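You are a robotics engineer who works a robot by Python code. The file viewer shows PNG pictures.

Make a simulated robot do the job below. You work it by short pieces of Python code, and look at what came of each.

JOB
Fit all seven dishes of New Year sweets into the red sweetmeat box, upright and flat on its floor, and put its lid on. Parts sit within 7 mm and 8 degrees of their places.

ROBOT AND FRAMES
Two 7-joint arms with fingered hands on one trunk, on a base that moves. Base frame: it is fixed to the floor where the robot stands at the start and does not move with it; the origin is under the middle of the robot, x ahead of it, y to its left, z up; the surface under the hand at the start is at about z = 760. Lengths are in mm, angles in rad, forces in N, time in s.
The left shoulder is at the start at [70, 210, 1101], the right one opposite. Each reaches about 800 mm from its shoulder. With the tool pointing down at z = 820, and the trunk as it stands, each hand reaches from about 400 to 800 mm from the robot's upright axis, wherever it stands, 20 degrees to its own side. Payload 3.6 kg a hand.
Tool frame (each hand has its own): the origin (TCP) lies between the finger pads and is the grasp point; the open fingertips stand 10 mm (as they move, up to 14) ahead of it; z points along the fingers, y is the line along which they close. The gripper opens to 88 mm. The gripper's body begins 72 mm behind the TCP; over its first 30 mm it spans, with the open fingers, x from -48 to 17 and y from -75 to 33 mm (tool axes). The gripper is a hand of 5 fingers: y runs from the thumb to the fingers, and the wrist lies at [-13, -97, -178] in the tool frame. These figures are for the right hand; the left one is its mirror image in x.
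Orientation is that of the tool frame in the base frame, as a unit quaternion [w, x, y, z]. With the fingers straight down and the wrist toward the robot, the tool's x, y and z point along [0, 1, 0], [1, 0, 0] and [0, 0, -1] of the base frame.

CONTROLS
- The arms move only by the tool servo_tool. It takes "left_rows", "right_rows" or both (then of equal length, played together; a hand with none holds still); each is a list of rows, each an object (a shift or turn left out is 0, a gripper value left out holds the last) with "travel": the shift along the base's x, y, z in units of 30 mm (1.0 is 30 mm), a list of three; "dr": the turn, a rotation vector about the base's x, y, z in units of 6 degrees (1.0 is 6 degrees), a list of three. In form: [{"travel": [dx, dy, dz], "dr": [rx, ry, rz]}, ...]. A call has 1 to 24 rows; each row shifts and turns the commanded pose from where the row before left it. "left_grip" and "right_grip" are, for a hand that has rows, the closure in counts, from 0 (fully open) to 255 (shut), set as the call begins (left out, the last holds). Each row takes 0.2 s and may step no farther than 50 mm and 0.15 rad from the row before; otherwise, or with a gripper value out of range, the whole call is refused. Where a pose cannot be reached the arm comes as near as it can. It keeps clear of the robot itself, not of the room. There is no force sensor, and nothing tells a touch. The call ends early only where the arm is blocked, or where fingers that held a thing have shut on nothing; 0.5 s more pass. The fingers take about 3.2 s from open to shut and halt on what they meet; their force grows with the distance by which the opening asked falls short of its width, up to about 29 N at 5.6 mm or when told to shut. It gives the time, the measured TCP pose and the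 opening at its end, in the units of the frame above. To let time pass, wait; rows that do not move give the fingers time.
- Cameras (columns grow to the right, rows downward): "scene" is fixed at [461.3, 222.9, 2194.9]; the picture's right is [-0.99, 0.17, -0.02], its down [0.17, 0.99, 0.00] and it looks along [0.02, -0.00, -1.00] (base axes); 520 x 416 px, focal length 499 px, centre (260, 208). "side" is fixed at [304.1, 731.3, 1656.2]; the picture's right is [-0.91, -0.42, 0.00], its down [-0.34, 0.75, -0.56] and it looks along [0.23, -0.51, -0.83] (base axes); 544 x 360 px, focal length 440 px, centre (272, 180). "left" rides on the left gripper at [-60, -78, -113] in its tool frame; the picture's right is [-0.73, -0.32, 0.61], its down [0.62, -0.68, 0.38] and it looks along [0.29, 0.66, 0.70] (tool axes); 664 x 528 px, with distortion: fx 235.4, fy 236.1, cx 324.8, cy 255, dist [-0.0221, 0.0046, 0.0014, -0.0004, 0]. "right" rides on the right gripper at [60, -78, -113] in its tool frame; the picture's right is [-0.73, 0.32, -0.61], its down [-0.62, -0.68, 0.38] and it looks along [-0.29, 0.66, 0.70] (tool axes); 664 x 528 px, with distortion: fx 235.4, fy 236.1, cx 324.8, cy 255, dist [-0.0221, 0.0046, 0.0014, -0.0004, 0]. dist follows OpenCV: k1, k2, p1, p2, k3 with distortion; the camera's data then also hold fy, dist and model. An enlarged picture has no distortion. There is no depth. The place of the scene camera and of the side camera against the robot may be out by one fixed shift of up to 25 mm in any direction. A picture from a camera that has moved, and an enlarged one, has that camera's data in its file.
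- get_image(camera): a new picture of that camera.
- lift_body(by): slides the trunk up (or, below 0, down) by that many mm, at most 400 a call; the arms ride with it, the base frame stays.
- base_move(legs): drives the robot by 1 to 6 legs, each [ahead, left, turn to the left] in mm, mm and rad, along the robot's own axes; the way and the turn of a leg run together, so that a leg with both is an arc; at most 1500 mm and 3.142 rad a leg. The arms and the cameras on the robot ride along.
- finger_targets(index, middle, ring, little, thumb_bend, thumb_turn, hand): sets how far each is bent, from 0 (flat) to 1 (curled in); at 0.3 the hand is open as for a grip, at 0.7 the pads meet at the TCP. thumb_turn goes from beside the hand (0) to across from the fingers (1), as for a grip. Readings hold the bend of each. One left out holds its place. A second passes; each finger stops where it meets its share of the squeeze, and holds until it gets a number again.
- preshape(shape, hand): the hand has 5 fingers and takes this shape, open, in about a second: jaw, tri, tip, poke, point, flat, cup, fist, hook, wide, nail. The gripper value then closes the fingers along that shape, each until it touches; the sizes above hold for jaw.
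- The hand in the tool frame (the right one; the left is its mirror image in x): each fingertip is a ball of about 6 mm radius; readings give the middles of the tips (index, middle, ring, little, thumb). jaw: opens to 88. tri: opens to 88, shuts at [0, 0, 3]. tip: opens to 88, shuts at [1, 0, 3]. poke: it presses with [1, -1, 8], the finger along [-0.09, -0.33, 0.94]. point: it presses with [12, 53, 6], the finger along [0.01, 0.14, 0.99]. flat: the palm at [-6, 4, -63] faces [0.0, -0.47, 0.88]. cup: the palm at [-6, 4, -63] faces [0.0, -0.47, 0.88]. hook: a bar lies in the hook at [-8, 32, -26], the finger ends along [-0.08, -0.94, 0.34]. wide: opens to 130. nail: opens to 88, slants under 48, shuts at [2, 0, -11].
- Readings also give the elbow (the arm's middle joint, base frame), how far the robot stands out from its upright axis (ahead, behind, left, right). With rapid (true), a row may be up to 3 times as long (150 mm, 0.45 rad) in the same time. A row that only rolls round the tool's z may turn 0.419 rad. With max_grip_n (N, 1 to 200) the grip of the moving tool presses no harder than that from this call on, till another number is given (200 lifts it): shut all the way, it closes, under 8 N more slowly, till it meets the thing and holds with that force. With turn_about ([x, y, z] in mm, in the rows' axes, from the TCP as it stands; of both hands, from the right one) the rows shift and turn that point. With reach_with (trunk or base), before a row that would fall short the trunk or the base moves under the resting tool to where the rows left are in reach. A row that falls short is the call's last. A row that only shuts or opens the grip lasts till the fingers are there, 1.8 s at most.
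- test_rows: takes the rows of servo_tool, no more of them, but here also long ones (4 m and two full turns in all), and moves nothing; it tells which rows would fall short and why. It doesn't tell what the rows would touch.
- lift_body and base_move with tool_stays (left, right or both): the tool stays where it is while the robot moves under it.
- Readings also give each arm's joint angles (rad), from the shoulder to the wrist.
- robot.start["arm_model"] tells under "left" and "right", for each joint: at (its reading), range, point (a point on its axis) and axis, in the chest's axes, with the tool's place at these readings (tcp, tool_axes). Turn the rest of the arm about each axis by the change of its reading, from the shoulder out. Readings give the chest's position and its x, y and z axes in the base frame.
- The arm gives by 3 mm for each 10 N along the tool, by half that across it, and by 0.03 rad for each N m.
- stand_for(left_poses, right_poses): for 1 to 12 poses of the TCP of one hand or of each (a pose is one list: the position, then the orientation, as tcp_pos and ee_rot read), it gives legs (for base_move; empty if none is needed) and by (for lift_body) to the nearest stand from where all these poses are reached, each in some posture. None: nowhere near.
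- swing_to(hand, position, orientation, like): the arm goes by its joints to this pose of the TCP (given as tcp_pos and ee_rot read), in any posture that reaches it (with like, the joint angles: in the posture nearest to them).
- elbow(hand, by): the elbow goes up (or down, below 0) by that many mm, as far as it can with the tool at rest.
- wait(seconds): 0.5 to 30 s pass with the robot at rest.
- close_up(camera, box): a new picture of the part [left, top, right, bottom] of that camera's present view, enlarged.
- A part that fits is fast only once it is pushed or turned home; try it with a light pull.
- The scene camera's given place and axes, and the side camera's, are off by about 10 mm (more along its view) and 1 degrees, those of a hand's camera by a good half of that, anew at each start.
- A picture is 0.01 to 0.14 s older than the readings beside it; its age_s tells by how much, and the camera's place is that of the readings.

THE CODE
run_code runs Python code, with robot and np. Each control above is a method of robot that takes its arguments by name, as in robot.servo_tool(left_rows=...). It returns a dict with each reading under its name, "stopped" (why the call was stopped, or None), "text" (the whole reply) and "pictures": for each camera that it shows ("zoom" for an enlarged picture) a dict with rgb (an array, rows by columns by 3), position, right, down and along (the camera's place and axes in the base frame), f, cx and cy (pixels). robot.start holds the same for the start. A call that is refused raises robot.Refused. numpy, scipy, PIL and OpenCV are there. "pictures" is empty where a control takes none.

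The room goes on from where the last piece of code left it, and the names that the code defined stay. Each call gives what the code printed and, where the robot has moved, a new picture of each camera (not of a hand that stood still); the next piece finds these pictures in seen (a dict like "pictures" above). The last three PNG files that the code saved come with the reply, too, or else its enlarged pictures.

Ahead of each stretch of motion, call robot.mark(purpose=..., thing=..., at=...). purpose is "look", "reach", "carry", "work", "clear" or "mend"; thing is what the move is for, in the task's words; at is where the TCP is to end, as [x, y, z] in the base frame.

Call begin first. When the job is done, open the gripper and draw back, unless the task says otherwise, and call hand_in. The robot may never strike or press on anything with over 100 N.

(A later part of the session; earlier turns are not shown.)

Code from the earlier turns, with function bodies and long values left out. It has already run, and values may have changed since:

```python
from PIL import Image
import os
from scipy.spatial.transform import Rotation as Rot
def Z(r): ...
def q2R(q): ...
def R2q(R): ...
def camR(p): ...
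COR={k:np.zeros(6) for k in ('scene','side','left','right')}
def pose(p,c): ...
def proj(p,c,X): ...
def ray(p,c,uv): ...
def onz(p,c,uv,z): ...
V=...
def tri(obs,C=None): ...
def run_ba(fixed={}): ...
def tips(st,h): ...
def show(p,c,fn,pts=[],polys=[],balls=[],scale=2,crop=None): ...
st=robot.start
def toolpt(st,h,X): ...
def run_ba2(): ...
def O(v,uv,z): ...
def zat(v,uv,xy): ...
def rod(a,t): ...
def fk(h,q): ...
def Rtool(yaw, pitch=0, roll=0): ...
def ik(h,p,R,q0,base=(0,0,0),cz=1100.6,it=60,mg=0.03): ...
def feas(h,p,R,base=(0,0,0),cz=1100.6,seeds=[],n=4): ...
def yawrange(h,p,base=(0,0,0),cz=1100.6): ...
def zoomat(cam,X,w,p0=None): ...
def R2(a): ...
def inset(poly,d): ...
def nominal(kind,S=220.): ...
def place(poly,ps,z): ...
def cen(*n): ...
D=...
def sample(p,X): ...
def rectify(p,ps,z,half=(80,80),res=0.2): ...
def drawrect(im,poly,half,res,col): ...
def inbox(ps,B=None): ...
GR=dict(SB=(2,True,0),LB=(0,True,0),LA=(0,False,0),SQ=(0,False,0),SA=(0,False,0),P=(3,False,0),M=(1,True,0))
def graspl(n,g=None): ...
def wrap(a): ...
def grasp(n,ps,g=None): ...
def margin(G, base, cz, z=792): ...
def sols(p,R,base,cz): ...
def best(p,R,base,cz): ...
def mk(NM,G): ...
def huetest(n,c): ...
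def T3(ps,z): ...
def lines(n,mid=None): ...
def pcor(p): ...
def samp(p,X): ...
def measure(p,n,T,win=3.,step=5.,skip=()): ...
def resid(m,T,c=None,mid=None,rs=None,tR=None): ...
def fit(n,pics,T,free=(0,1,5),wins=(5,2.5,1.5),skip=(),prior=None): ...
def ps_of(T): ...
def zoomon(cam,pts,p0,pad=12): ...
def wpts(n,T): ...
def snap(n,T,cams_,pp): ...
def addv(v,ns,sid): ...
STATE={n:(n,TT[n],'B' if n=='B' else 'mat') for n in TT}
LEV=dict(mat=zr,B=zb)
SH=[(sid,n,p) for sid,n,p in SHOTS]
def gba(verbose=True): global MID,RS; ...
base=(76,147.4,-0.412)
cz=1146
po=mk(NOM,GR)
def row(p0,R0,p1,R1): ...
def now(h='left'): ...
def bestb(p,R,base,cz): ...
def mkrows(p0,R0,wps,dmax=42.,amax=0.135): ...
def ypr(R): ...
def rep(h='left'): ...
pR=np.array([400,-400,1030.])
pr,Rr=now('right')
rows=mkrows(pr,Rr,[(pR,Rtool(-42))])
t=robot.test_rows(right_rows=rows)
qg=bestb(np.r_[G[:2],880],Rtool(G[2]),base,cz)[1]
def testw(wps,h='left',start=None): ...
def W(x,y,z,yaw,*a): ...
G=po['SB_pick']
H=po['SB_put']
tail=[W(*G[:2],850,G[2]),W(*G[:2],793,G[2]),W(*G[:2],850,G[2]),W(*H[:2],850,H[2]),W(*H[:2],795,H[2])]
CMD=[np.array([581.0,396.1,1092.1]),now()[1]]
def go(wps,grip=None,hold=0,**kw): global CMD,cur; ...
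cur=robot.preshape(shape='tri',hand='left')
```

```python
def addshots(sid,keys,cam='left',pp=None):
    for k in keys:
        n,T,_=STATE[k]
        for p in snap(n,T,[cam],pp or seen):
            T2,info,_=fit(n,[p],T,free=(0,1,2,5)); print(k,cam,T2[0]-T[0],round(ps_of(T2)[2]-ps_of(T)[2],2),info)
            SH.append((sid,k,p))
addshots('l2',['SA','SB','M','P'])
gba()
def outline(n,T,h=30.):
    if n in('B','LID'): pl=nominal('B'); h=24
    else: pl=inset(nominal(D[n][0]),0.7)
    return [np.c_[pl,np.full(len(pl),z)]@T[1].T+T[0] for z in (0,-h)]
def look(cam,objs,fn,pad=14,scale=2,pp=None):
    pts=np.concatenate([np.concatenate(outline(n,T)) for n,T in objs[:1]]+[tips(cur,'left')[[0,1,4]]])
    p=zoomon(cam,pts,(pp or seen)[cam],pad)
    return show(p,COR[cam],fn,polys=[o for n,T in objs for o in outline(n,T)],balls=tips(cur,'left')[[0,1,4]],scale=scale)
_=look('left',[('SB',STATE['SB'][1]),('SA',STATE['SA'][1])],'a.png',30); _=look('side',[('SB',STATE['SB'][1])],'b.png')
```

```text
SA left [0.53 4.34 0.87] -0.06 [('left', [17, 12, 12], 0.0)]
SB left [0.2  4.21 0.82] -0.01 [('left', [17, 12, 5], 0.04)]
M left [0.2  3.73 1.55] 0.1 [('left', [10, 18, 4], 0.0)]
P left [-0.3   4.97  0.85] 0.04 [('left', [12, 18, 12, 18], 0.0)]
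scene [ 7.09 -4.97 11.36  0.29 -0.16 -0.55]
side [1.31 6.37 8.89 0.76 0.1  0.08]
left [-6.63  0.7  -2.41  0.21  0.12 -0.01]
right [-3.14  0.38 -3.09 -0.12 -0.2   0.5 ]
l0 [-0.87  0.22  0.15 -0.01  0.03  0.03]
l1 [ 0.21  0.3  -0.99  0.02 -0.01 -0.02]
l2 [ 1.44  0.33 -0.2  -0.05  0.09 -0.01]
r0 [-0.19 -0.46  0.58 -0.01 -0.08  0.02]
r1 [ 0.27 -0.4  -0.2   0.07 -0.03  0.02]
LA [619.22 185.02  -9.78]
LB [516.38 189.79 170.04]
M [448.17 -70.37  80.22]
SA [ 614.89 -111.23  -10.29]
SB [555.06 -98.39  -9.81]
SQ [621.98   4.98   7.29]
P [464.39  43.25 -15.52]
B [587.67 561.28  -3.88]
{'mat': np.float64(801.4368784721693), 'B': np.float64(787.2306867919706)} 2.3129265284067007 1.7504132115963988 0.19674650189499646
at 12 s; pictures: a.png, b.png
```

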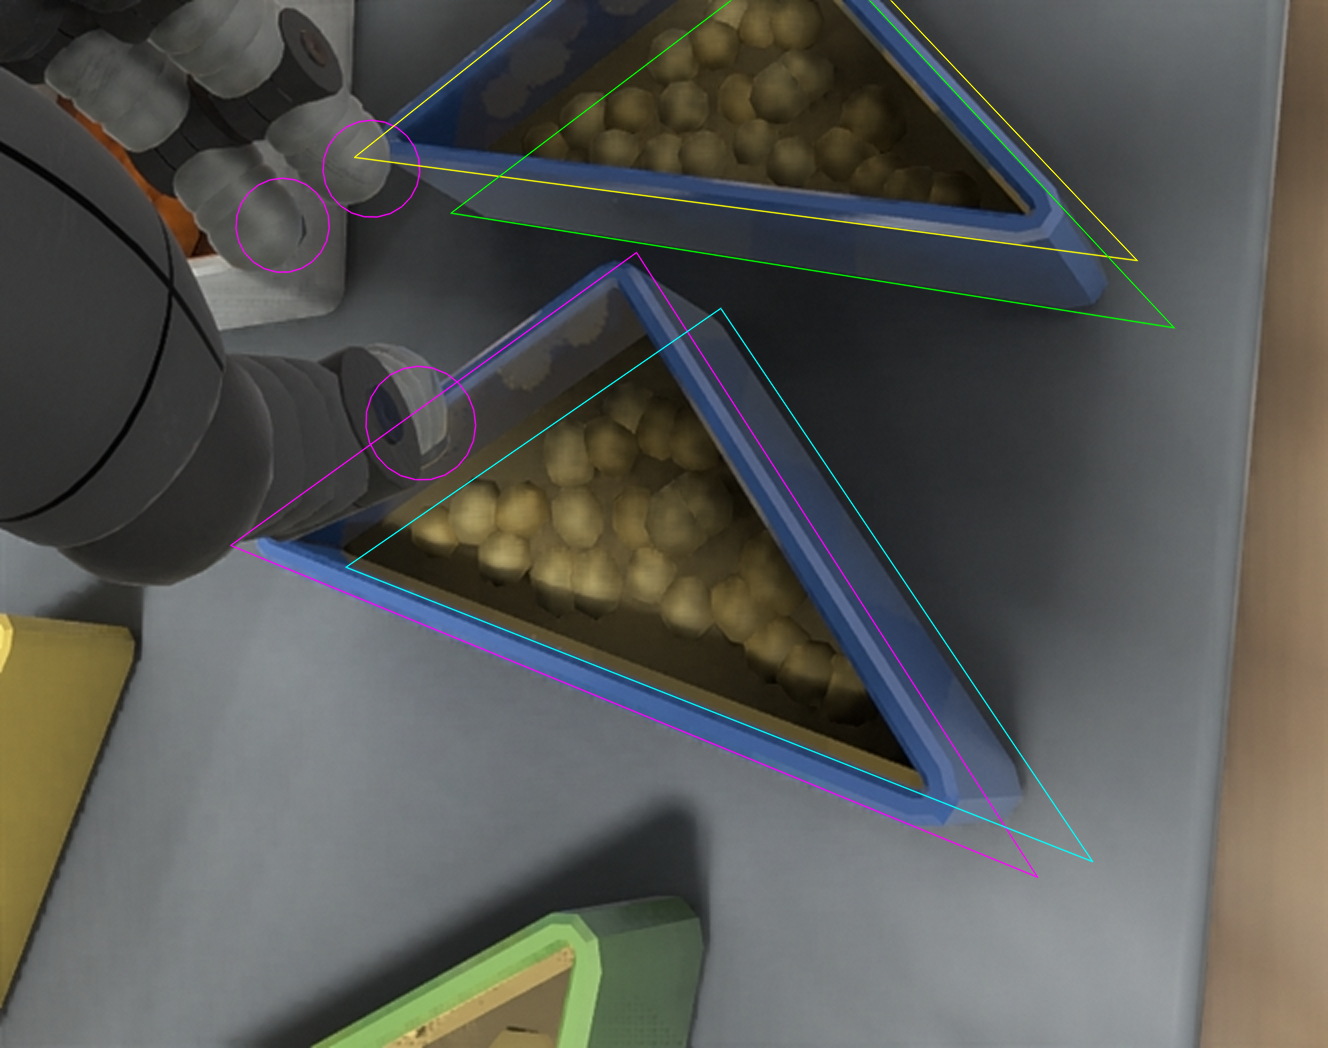

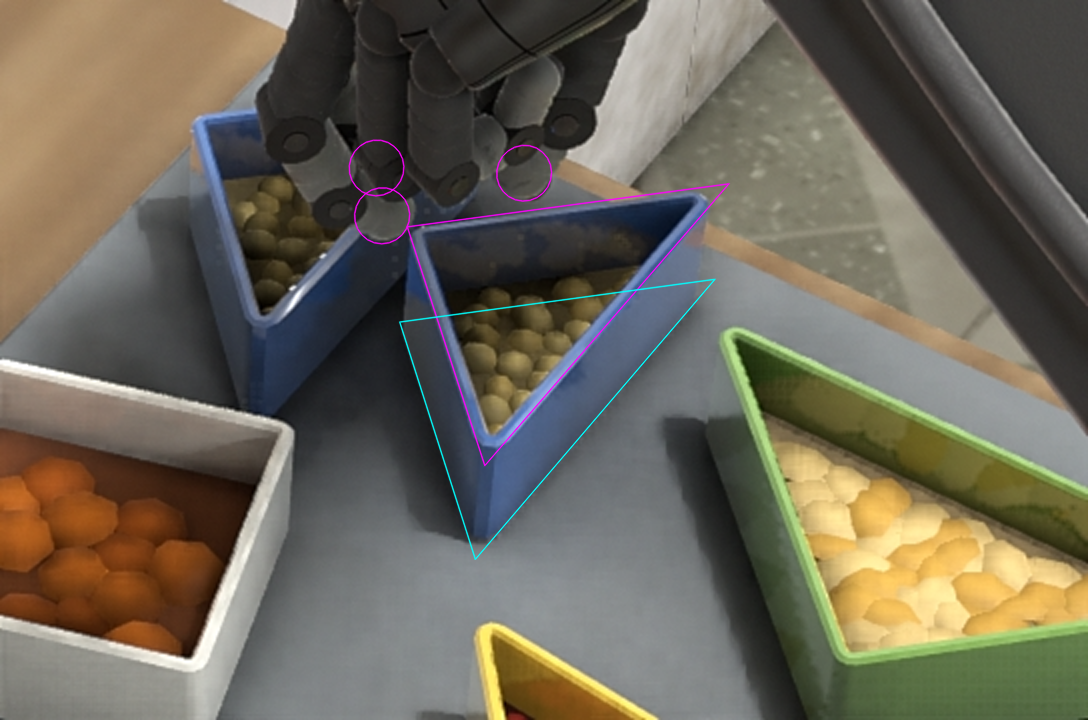

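```python
def camtool(p,s_,h='left'):
    R=q2R(s_[h+'_ee_rot']); return R.T@(p['position']-np.array(s_[h+'_tcp_pos'])),R.T@camR(p)
p1=[p for s_,k,p in SH if s_=='l1'][0]; pr1=[p for s_,k,p in SH if s_=='r1'][0]
s1_={'left_tcp_pos':[581.0,396.0,1092.3],'left_ee_rot':[-0.001,0.837,0.548,-0.001],'right_tcp_pos':[588.4,-90.9,1008.0],'right_ee_rot':[0,0.837,0.547,-0.003]}
Rref=camtool(st['pictures']['left'],st)[1]; print(Rref.T.round(3).tolist())
gi=robot.get_image(camera='left'); print(gi['text'])
for p,s_ in ((st['pictures']['left'],st),(p1,s1_),(seen['left'],cur),(gi['pictures']['left'],cur)):
    t_,R_=camtool(p,s_); print(t_,np.degrees(Rot.from_matrix(R_@Rref.T).as_rotvec()))
for p,s_ in ((st['pictures']['right'],st),(pr1,s1_)): print(camtool(p,s_,'right')[0])
print(cur['pictures'].keys(), [cur['pictures'][k]['position'] for k in cur['pictures']],seen['left']['position'])
```

```text
[[-0.724, -0.321, 0.61], [0.625, -0.68, 0.384], [0.292, 0.659, 0.693]]
taken
[ -62.52  -79.42 -114.5 ] [0. 0. 0.]
[ -59.47  -76.95 -114.15] [ 0.2  -0.21  0.13]
[ -59.82  -77.68 -116.39] [ 0.23 -0.31  0.  ]
[ -59.82  -77.68 -116.39] [ 0.23 -0.31  0.  ]
[  60.7  -77.2 -114.2]
[  60.63  -79.71 -112.74]
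dict_keys([]) [] [ 545.9 -180.9  954.6]
at 12 s; pictures: none, as the robot has not moved
```

```python
def orth(M): u,s_,vt=np.linalg.svd(M); return u@vt
RML=Rot.from_rotvec(np.radians([.14,-.17,.04])).as_matrix()@Rref
MOUNT={'left':(np.array([-60,-78,-113.]),RML),'right':(np.array([60,-78,-113.]),np.diag([-1,1,1.])@RML@np.diag([-1,1,1.]))}
def attach(p,h,tp,R):
    p['position']=np.array(tp)+R@MOUNT[h][0]; M=R@MOUNT[h][1]; p['right'],p['down'],p['along']=M.T; return p
SP={'l0':(st['left_tcp_pos'],q2R(st['left_ee_rot'])),'r0':(st['right_tcp_pos'],q2R(st['right_ee_rot'])),
    'l1':([580.8,396.0,1092.2],q2R(s1_['left_ee_rot'])),'r1':(s1_['right_tcp_pos'],q2R(s1_['right_ee_rot'])),'l2':now()}
for sid,k,p in SH:
    if sid: attach(p,p['cam'],*SP[sid])
attach(V['lf'][1],'left',*SP['l0']); attach(V['rf'][1],'right',*SP['r0'])
_zoomon=zoomon
def toolpose(): return now()
def zoomon(cam,pts,p0,pad=12):
    if cam=='left': p0=attach(dict(p0),'left',*toolpose())
    p=_zoomon(cam,pts,p0,pad)
    if p is not None and cam=='left': attach(p,'left',*toolpose())
    return p
gba()
_=look('left',[('SB',STATE['SB'][1]),('SA',STATE['SA'][1])],'a.png',30)
for c in ('left','side','scene'):
    T,info,_=fit('SB',snap('SB',STATE['SB'][1],[c],seen),STATE['SB'][1],free=(0,1,2,5) if c=='left' else (0,1,5)); print(c,T[0],ps_of(T),info)
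```

```text
scene [ 6.33 -3.59 10.58  0.39 -0.12 -0.63]
side [2.12 6.62 9.26 0.8  0.08 0.01]
left [-5.86 -0.27 -4.53  0.22  0.05 -0.06]
right [-2.33 -0.56 -2.95 -0.18 -0.23  0.35]
l0 [ 0.13 -0.06 -0.49 -0.03 -0.05  0.07]
l1 [-0.44  0.48  0.42  0.07 -0.    0.  ]
l2 [ 0.33 -0.09 -0.67 -0.05  0.07 -0.1 ]
r0 [ 0.13 -0.31  0.33 -0.05 -0.03 -0.02]
r1 [-0.44  0.36 -0.13  0.01 -0.11  0.03]
LA [619.12 184.17  -9.69]
LB [516.2  188.88 170.12]
M [448.29 -71.75  80.28]
SA [ 615.24 -112.4   -10.23]
SB [555.35 -99.64  -9.73]
SQ [622.18   3.96   7.36]
P [464.38  42.08 -15.44]
B [586.97 560.56  -3.8 ]
{'mat': np.float64(801.0222378274101), 'B': np.float64(786.8532226062947)} 2.2787162405632313 1.743067494905417 0.18842383592963396
left [555.48 -98.51 800.32] [555.48 -98.51  -9.74] [('left', [17, 12, 5], 0.02)]
side [555.35 -99.52 801.02] [555.35 -99.52  -9.65] [('side', [17, 12, 12], 0.1)]
scene [556.76 -99.79 801.02] [556.76 -99.79  -7.72] [('scene', [7, 0, 4], 0.1)]
at 12 s; pictures: a.png
```

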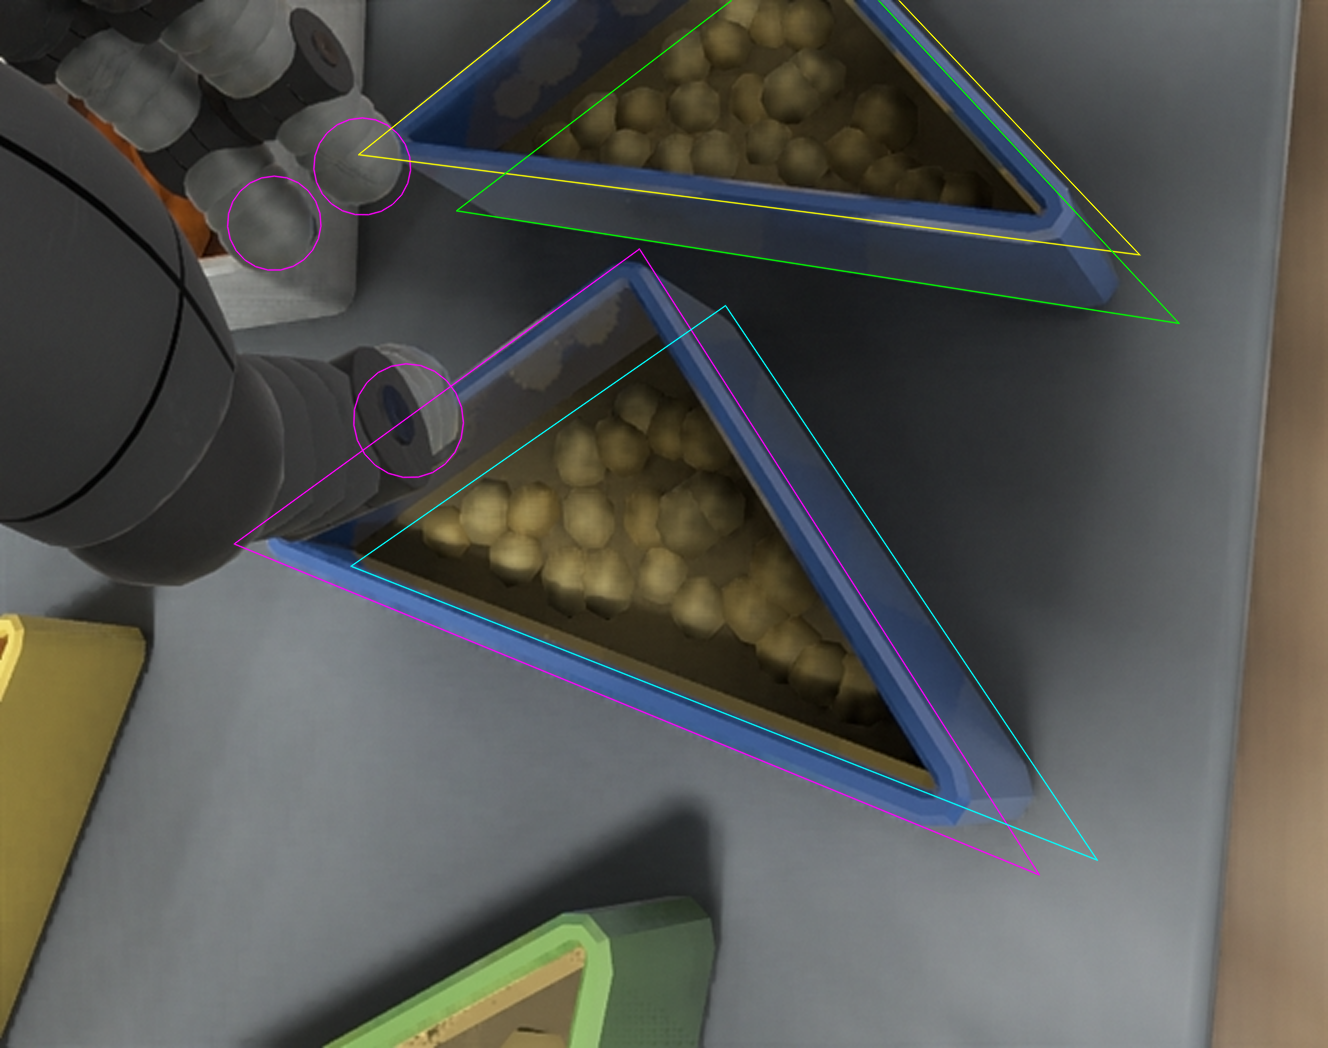

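```python
for n in D: D[n][1]=ps_of(STATE[n][1])
BX=ps_of(STATE['B'][1]); zr=LEV['mat']; zb=LEV['B']
GR['SB']=(2,True,5)
G=grasp('SB',D['SB'][1]); print(G)
ok=go([W(*G[:2],818,G[2]),W(*G[:2],795.6,G[2],12)],grip=218)
def meas(n,T,cams_=('left','side','scene'),free=(0,1,2,3,4,5),wins=(5,2.5,1.5),pp=None,each=False):
    pp=pp or {c:robot.get_image(camera=c)['pictures'][c] for c in cams_}
    pics=snap(n,T,cams_,pp); T2,info,ms=fit(n,pics,T,free=free,wins=wins); print(n,T2[0],round(ps_of(T2)[2],2),'tilt',np.degrees(T2[1][:2,2]),info); return T2
T=meas('SB',STATE['SB'][1],('left',))
if ok:
    go([],grip=255,hold=1)
    T=meas('SB',STATE['SB'][1],('left',),wins=(8,4,2,1.5))
    pp={c:robot.get_image(camera=c)['pictures'][c] for c in ('left','side')}
    _=look('left',[('SB',T)],'a.png',30,pp=pp); _=look('side',[('SB',T)],'b.png',pp=pp)
```

```text
[571.77 -81.9   35.27]
t 13.6 stopped None tcp [572.5 -81.7 804.8] ypr [35.23  0.31 -0.35] gap 12.9 
 q [1.604, -0.18, -2.258, 1.138, 1.426, -1.414, 2.416] elbow [463.8, 122.0, 1138.4] chest [72.6, 144.4, 1146.4] 
 tips [[-6.7, 11.9, 2.5], [6.4, 11.5, 3.1], [20.8, -6.1, -46.9], [31.2, -7.4, -52.2], [-0.9, -1.7, -0.6]] [0.64, 0.65, 0.95, 0.96, 0.79, 1.0]
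 err [0.73 0.2  9.2 ] [-0.11 -0.46 -0.04]
["left joints allow a turn about the tool's z of: [1.92, -0.349]"]
SB [558.13 -97.35 804.12] -9.47 tilt [2.34 5.49] [('left', [15, 12, 4], 0.03)]
t 15.2 stopped None tcp [573.4 -81.5 804.9] ypr [35.33  0.41 -0.3 ] gap 2.0 
 q [1.607, -0.18, -2.258, 1.138, 1.428, -1.415, 2.416] elbow [466.6, 121.3, 1137.3] chest [72.6, 144.5, 1146.0] 
 tips [[-7.7, 6.9, 3.9], [7.0, 7.6, 4.2], [20.9, -5.9, -48.5], [30.7, -7.3, -54.2], [-0.3, 0.1, -1.3]] [0.67, 0.68, 0.97, 0.98, 0.75, 1.0]
 err [1.63 0.4  9.3 ] [-0.01 -0.51  0.06]
["left joints allow a turn about the tool's z of: [1.92, -0.349]"]
SB [557.67 -99.8  805.95] -7.99 tilt [-0.39 17.46] [('left', [17, 12, 7], 0.01)]
at 15 s; pictures: scene, left, side, a.png, b.png
```

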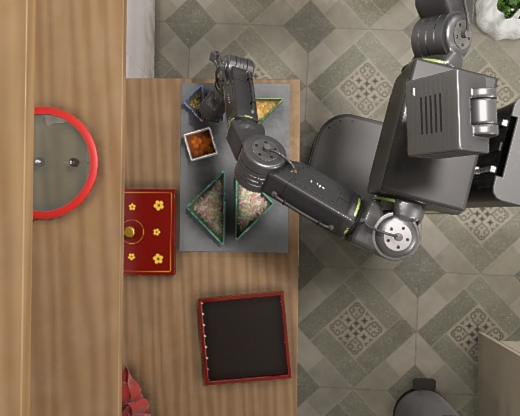

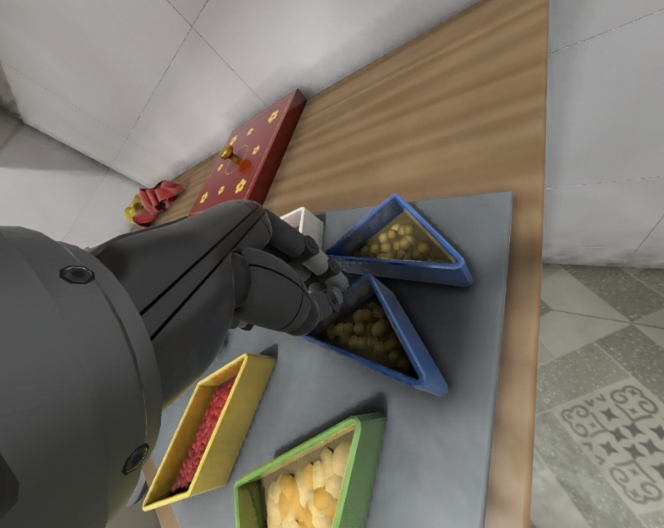

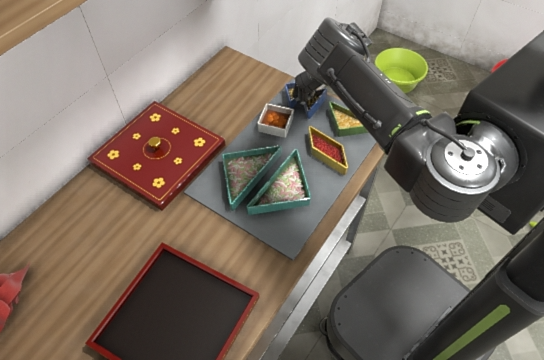

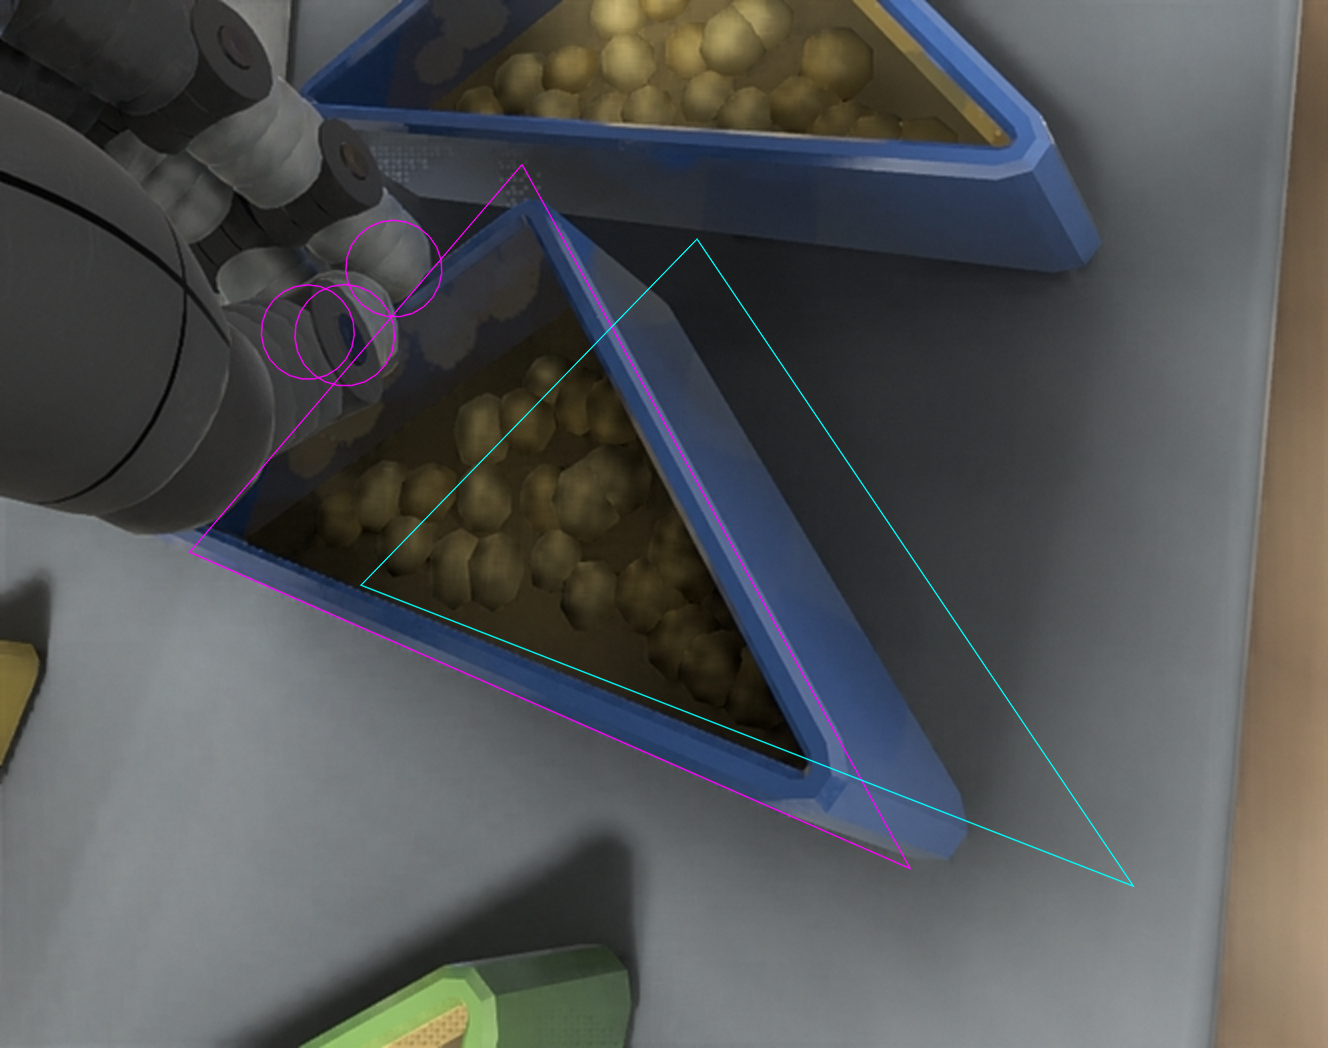

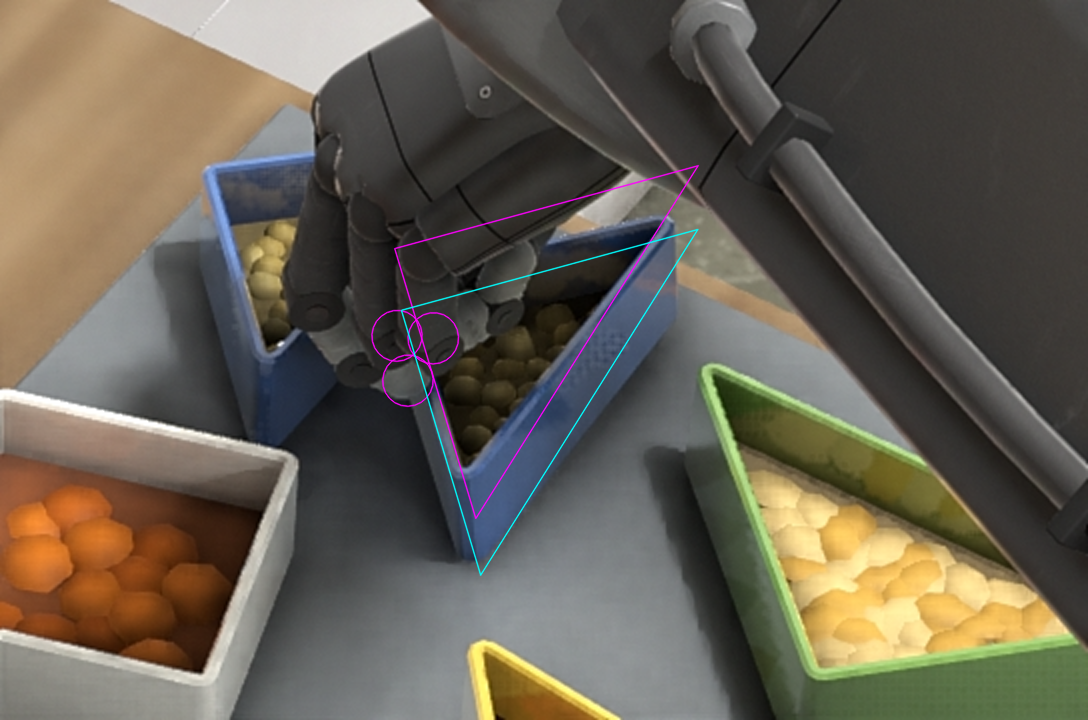

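```python
fs=sorted(os.listdir('pics')); print(fs[-22:])
for n in ('SB','SA'):
    for c in ('left','side','scene'): meas(n,STATE[n][1],(c,),free=(0,1,5),pp=seen)
zs=[f for f in fs if 'zoom' in f and f.endswith('png')][-4:]; print(zs)
im=[np.array(Image.open('pics/'+f).convert('RGB')) for f in zs[:2]]
print(Image.open('pics/'+zs[0]).info)
Image.fromarray(np.hstack(im)).save('a.png')
p=zoomon('side',tips(cur,'left')[[0,1,4]],seen['side'],30); _=show(p,COR['side'],'b.png',scale=4,crop=(150,80,420,300))
```

```text
['102_zoom.json', '102_zoom.png', '104_left.json', '104_left.png', '105_zoom.json', '105_zoom.png', '106_left.json', '106_left.png', '107_side.json', '107_side.png', '108_zoom.json', '108_zoom.png', '109_zoom.json', '109_zoom.png', '110_left.json', '110_left.png', '110_right.json', '110_right.png', '110_scene.json', '110_scene.png', '110_side.json', '110_side.png']
SB [558.09 -95.43 801.02] -10.94 tilt [0. 0.] [('left', [16, 12, 2], 0.11)]
SB [ 559.75 -101.88  801.02] -7.52 tilt [0. 0.] [('side', [17, 5, 0], 0.09)]
SB [ 548.84 -103.36  801.02] -21.31 tilt [0. 0.] [('scene', [3, 0, 0], 0.11)]
SA [ 615.14 -111.34  801.02] -10.35 tilt [0. 0.] [('left', [17, 12, 12], 0.09)]
SA [ 615.03 -112.17  801.02] -10.65 tilt [0. 0.] [('side', [2, 5, 12], 0.09)]
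SA [ 615.25 -112.27  801.02] -9.99 tilt [0. 0.] [('scene', [9, 12, 12], 0.1)]
['102_zoom.png', '105_zoom.png', '108_zoom.png', '109_zoom.png']
{}
at 15 s; pictures: a.png, b.png
```

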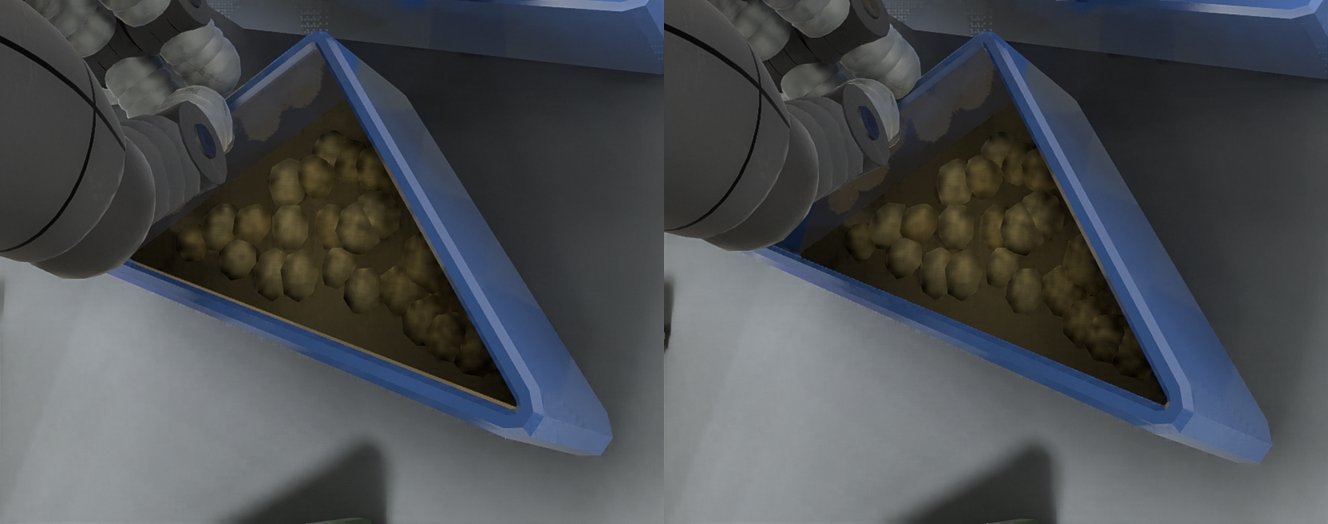

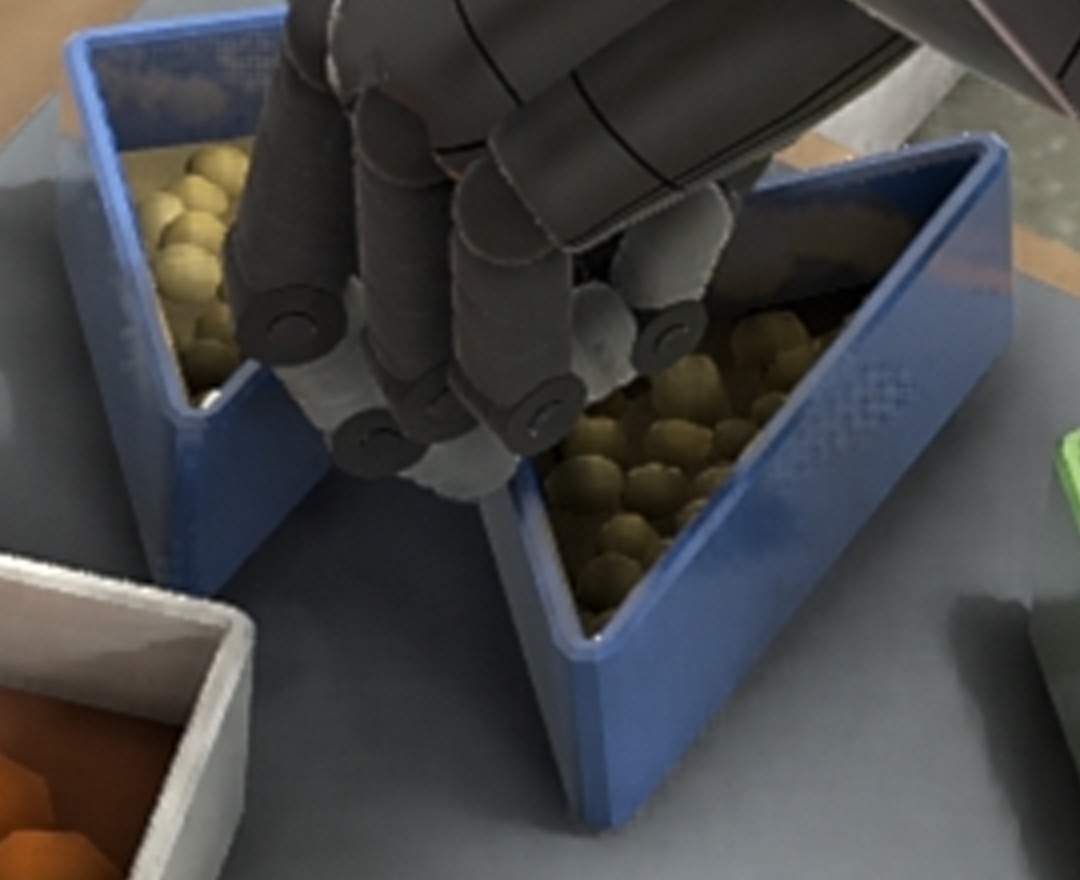

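```python
robot.mark(purpose='mend',thing='small blue triangle dish',at=[float(G[0]),float(G[1]),814])
ok=go([W(*G[:2],814,G[2],20)],grip=200)
for c in ('left','side'): T=meas('SB',STATE['SB'][1],(c,),free=(0,1,5),wins=(8,4,2,1.5))
T=meas('SB',T,('left',),free=(0,1,2,5)); TA=meas('SA',STATE['SA'][1],('left',),free=(0,1,2,5))
```

```text
t 16.0 stopped None tcp [569.9 -81.6 816.1] ypr [35.13  0.05 -0.1 ] gap 10.7 
 q [1.665, -0.183, -2.278, 1.187, 1.482, -1.407, 2.429] elbow [465.0, 122.4, 1154.4] chest [75.2, 143.5, 1144.8] 
 tips [[-7.7, 12.7, 3.7], [7.5, 13.7, 3.3], [20.9, -5.9, -48.5], [30.5, -6.9, -53.2], [-0.6, -8.3, 1.5]] [0.62, 0.63, 0.96, 0.97, 0.66, 1.0]
 err [-1.87  0.3   2.1 ] [-0.05 -0.1  -0.14]
["left joints allow a turn about the tool's z of: [1.92, -0.349]"]
SB [553.57 -97.   801.02] -11.08 tilt [0. 0.] [('left', [17, 12, 5], 0.03)]
SB [553.57 -98.3  801.02] -10.93 tilt [0. 0.] [('side', [17, 6, 9], 0.09)]
SB [553.93 -97.19 800.66] -11.1 tilt [0. 0.] [('left', [16, 12, 5], 0.02)]
SA [ 615.82 -111.14  800.4 ] -10.35 tilt [0. 0.] [('left', [17, 12, 12], 0.07)]
at 16 s; pictures: scene, left, side, 122_zoom.png, 124_zoom.png, 126_zoom.png
```

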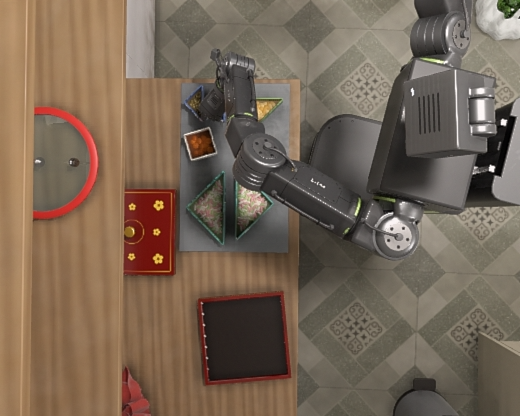

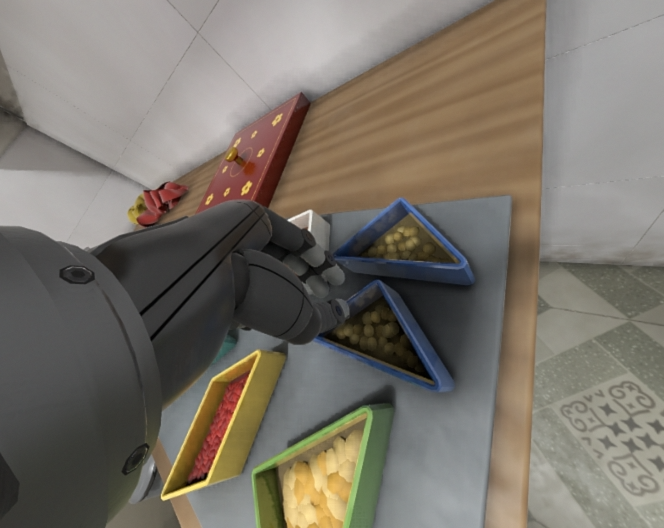

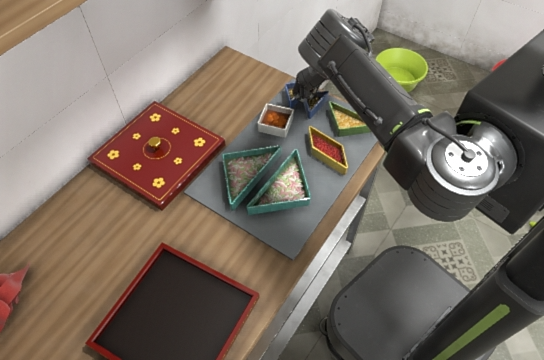

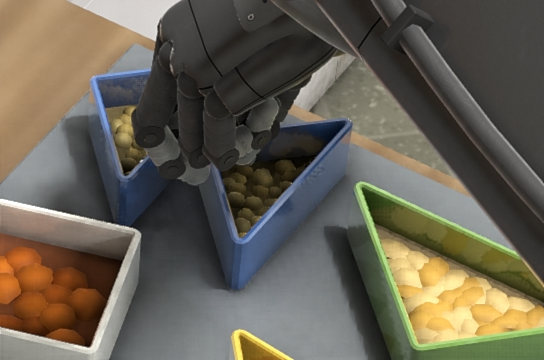

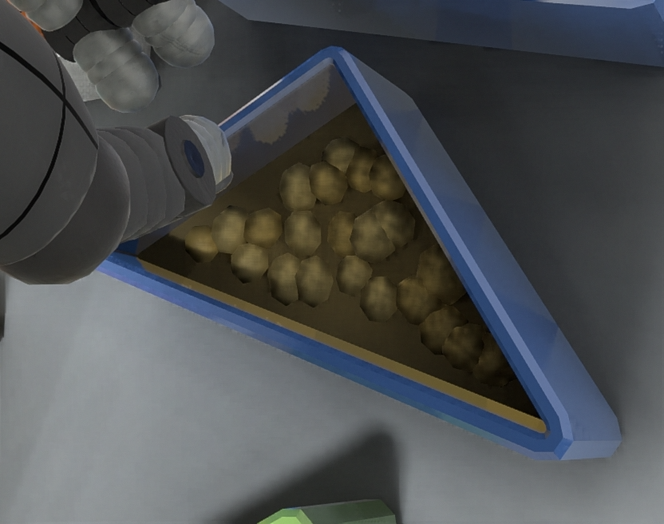

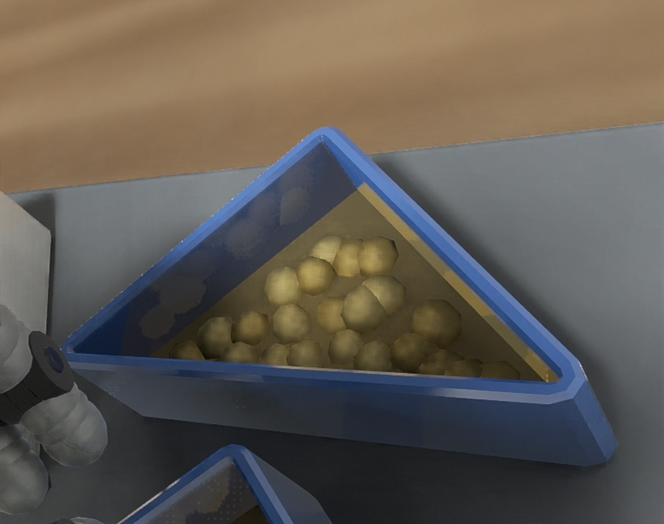

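```python
cur=robot.wait(seconds=0.5); rep(); print(now()[0]-CMD[0])
T=meas('SB',T,('left',),free=(0,1,2,5))
_=look('left',[('SB',T)],'a.png',30,pp=robot.get_image(camera='left')['pictures'])
```

```text
t 16.6 stopped None tcp [569.8 -81.8 816.4] ypr [35.13 -0.    0.  ] gap 19.8 
 q [1.667, -0.183, -2.278, 1.189, 1.482, -1.408, 2.428] elbow [465.0, 122.4, 1154.4] chest [75.6, 143.4, 1145.1] 
 tips [[-8.0, 16.5, 3.4], [7.6, 16.7, 3.0], [21.3, -5.7, -46.5], [29.8, -7.0, -52.3], [-0.5, -16.4, 2.0]] [0.61, 0.61, 0.95, 0.96, 0.61, 1.0]
[-1.97  0.1   2.4 ]
SB [554.06 -97.18 800.73] -11.08 tilt [0. 0.] [('left', [14, 12, 6], 0.05)]
at 17 s; pictures: scene, left, side, a.png
```

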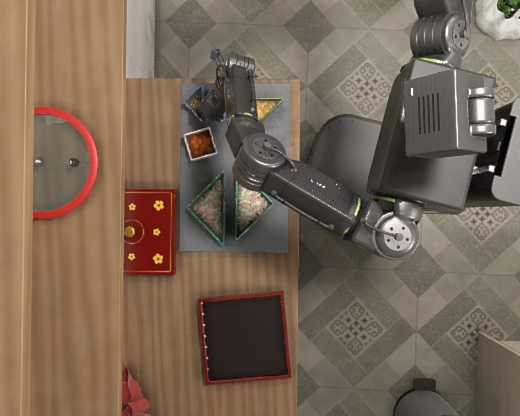

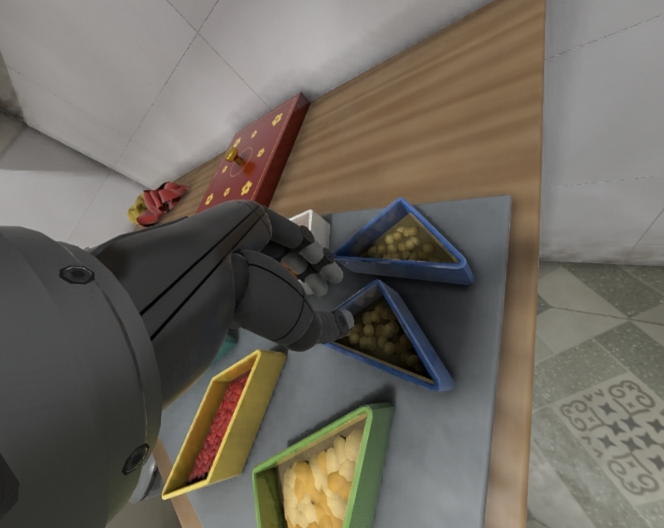

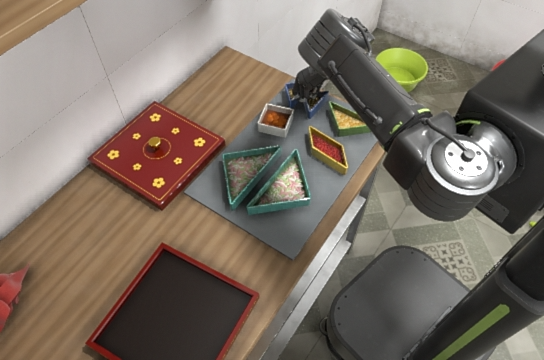

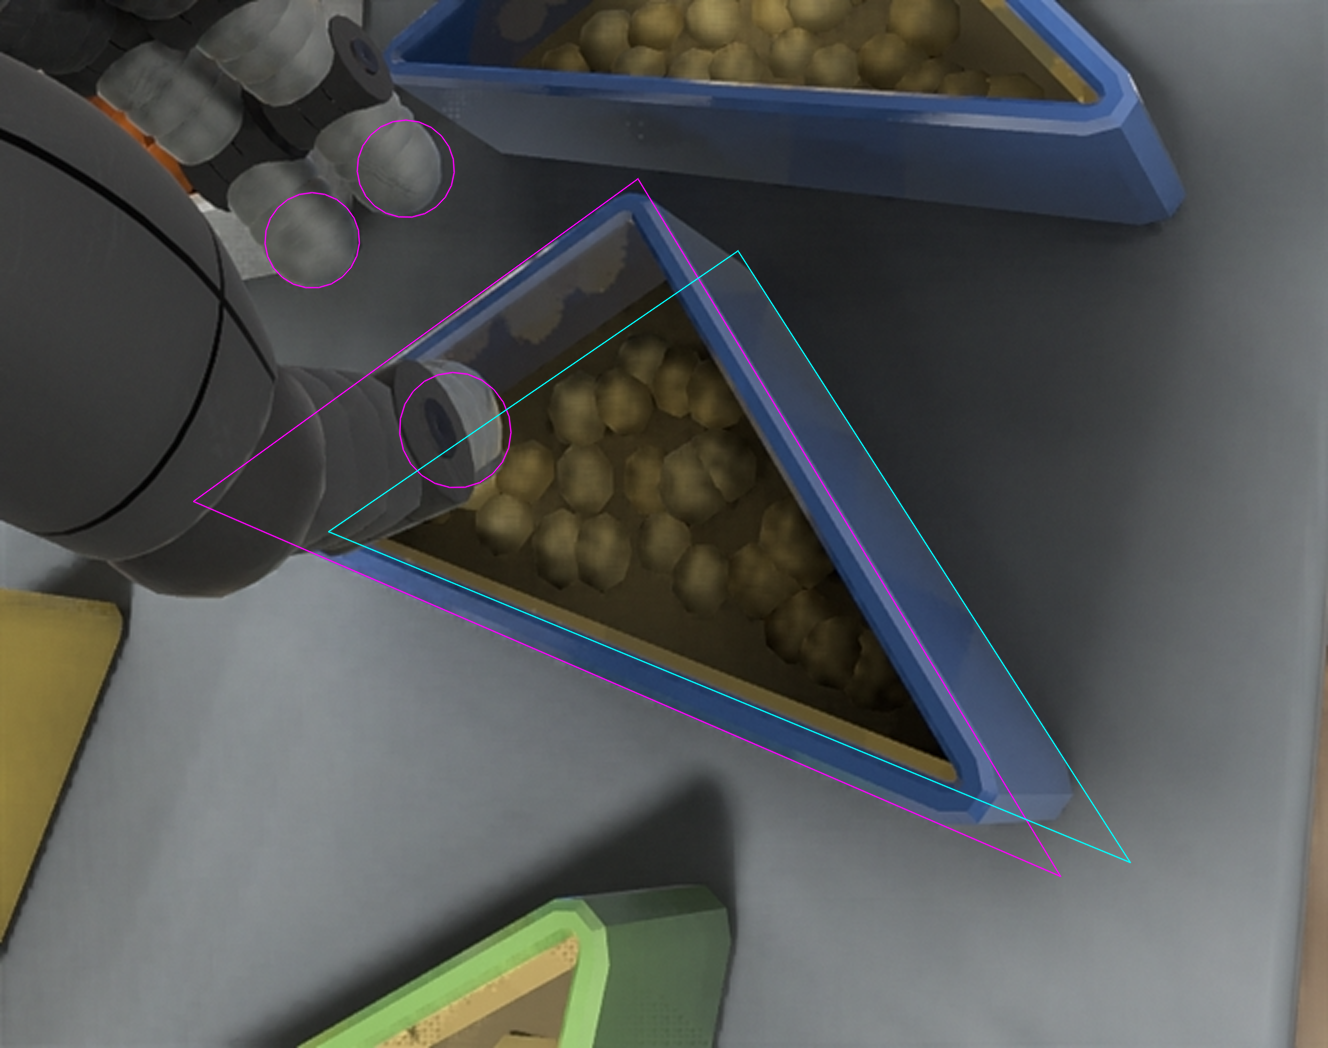

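```python
TSB=T
robot.mark(purpose='mend',thing='small blue triangle dish',at=[float(G[0]),float(G[1]),803.5])
ok=go([W(*G[:2],803.3,G[2],3.6)],hold=1)
T=meas('SB',TSB,('left',),free=(0,1,2,5)); TA=meas('SA',STATE['SA'][1],('left',),free=(0,1,2,5))
print(tips(cur,'left'))
```

```text
t 17.5 stopped None tcp [570.9 -81.5 805.9] ypr [35.13 -0.    0.  ] gap 19.8 
 q [1.639, -0.188, -2.286, 1.164, 1.47, -1.398, 2.426] elbow [464.4, 121.8, 1144.9] chest [75.7, 143.2, 1145.1] 
 tips [[-8.0, 16.5, 3.4], [7.6, 16.7, 3.0], [21.3, -5.7, -46.5], [29.8, -7.0, -52.3], [-0.5, -16.4, 2.0]] [0.61, 0.61, 0.95, 0.96, 0.61, 1.0]
 err [-0.87  0.4   2.6 ] [ 0.    0.   -0.14]
["left joints allow a turn about the tool's z of: [1.92, -0.349]"]
SB [553.59 -97.25 800.4 ] -11.08 tilt [0. 0.] [('left', [14, 12, 7], 0.08)]
SA [ 615.51 -111.15  800.18] -10.41 tilt [0. 0.] [('left', [17, 12, 12], 0.07)]
[[589.   -78.55 802.5 ]
 [580.19 -65.67 802.9 ]
 [553.98 -67.36 852.4 ]
 [548.03 -61.16 858.2 ]
 [557.77 -91.35 803.9 ]]
at 17 s; pictures: scene, left, side, 136_zoom.png, 138_zoom.png
```

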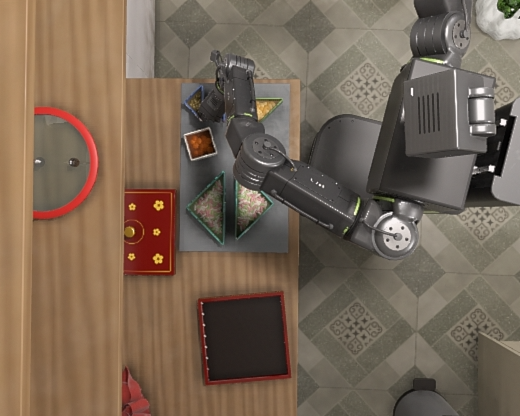

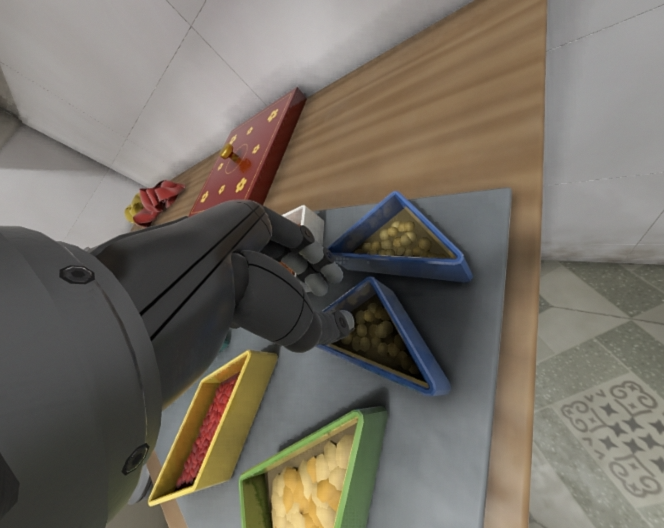

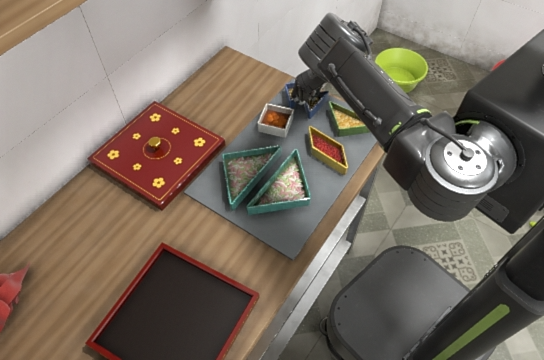

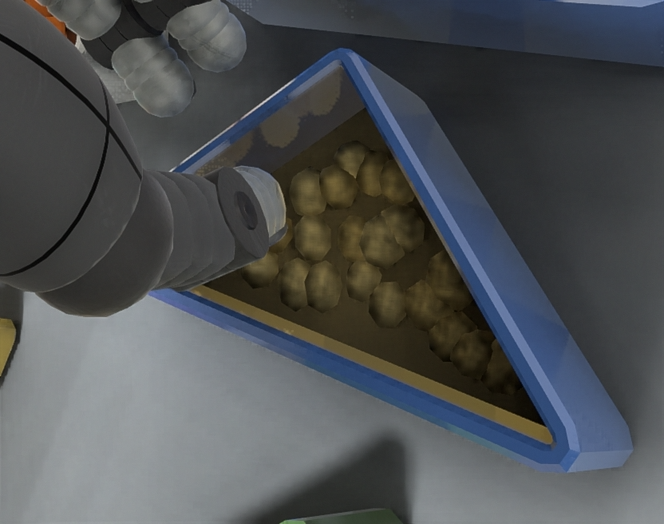

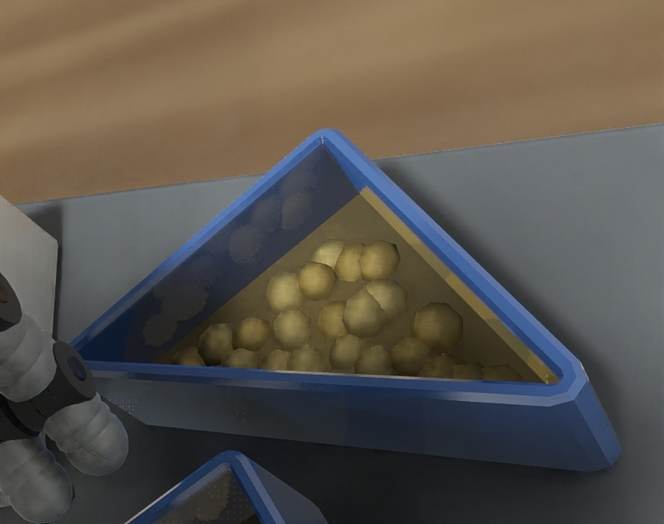

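```python
yd=np.array([np.cos(np.radians(G[2])),np.sin(np.radians(G[2]))])
robot.mark(purpose='reach',thing='small blue triangle dish',at=[float(G[0]),float(G[1]),796])
ok=go([W(*(G[:2]-0.7*yd),798.8,G[2],2.5)],hold=1)
T=meas('SB',TSB,('left',),free=(0,1,2,5)); TA=meas('SA',STATE['SA'][1],('left',),free=(0,1,2,5))
print(tips(cur,'left'))
```

```text
t 18.2 stopped None tcp [569.1 -82.1 801.4] ypr [35.13 -0.    0.  ] gap 19.8 
 q [1.625, -0.195, -2.29, 1.15, 1.463, -1.395, 2.428] elbow [463.8, 117.2, 1144.2] chest [75.7, 143.3, 1145.1] 
 tips [[-8.0, 16.5, 3.4], [7.6, 16.7, 3.0], [21.3, -5.7, -46.5], [29.8, -7.0, -52.3], [-0.5, -16.4, 2.0]] [0.61, 0.61, 0.95, 0.96, 0.61, 1.0]
 err [-2.1  0.2  2.6] [ 0.    0.   -0.14]
["left joints allow a turn about the tool's z of: [1.92, -0.349]"]
SB [552.94 -96.9  801.23] -11.07 tilt [0. 0.] [('left', [13, 12, 8], 0.04)]
SA [ 614.78 -110.81  801.12] -10.38 tilt [0. 0.] [('left', [16, 12, 12], 0.09)]
[[587.2  -79.15 798.  ]
 [578.39 -66.27 798.4 ]
 [552.18 -67.96 847.9 ]
 [546.23 -61.76 853.7 ]
 [555.97 -91.95 799.4 ]]
at 18 s; pictures: scene, left, side, 142_zoom.png, 144_zoom.png
```

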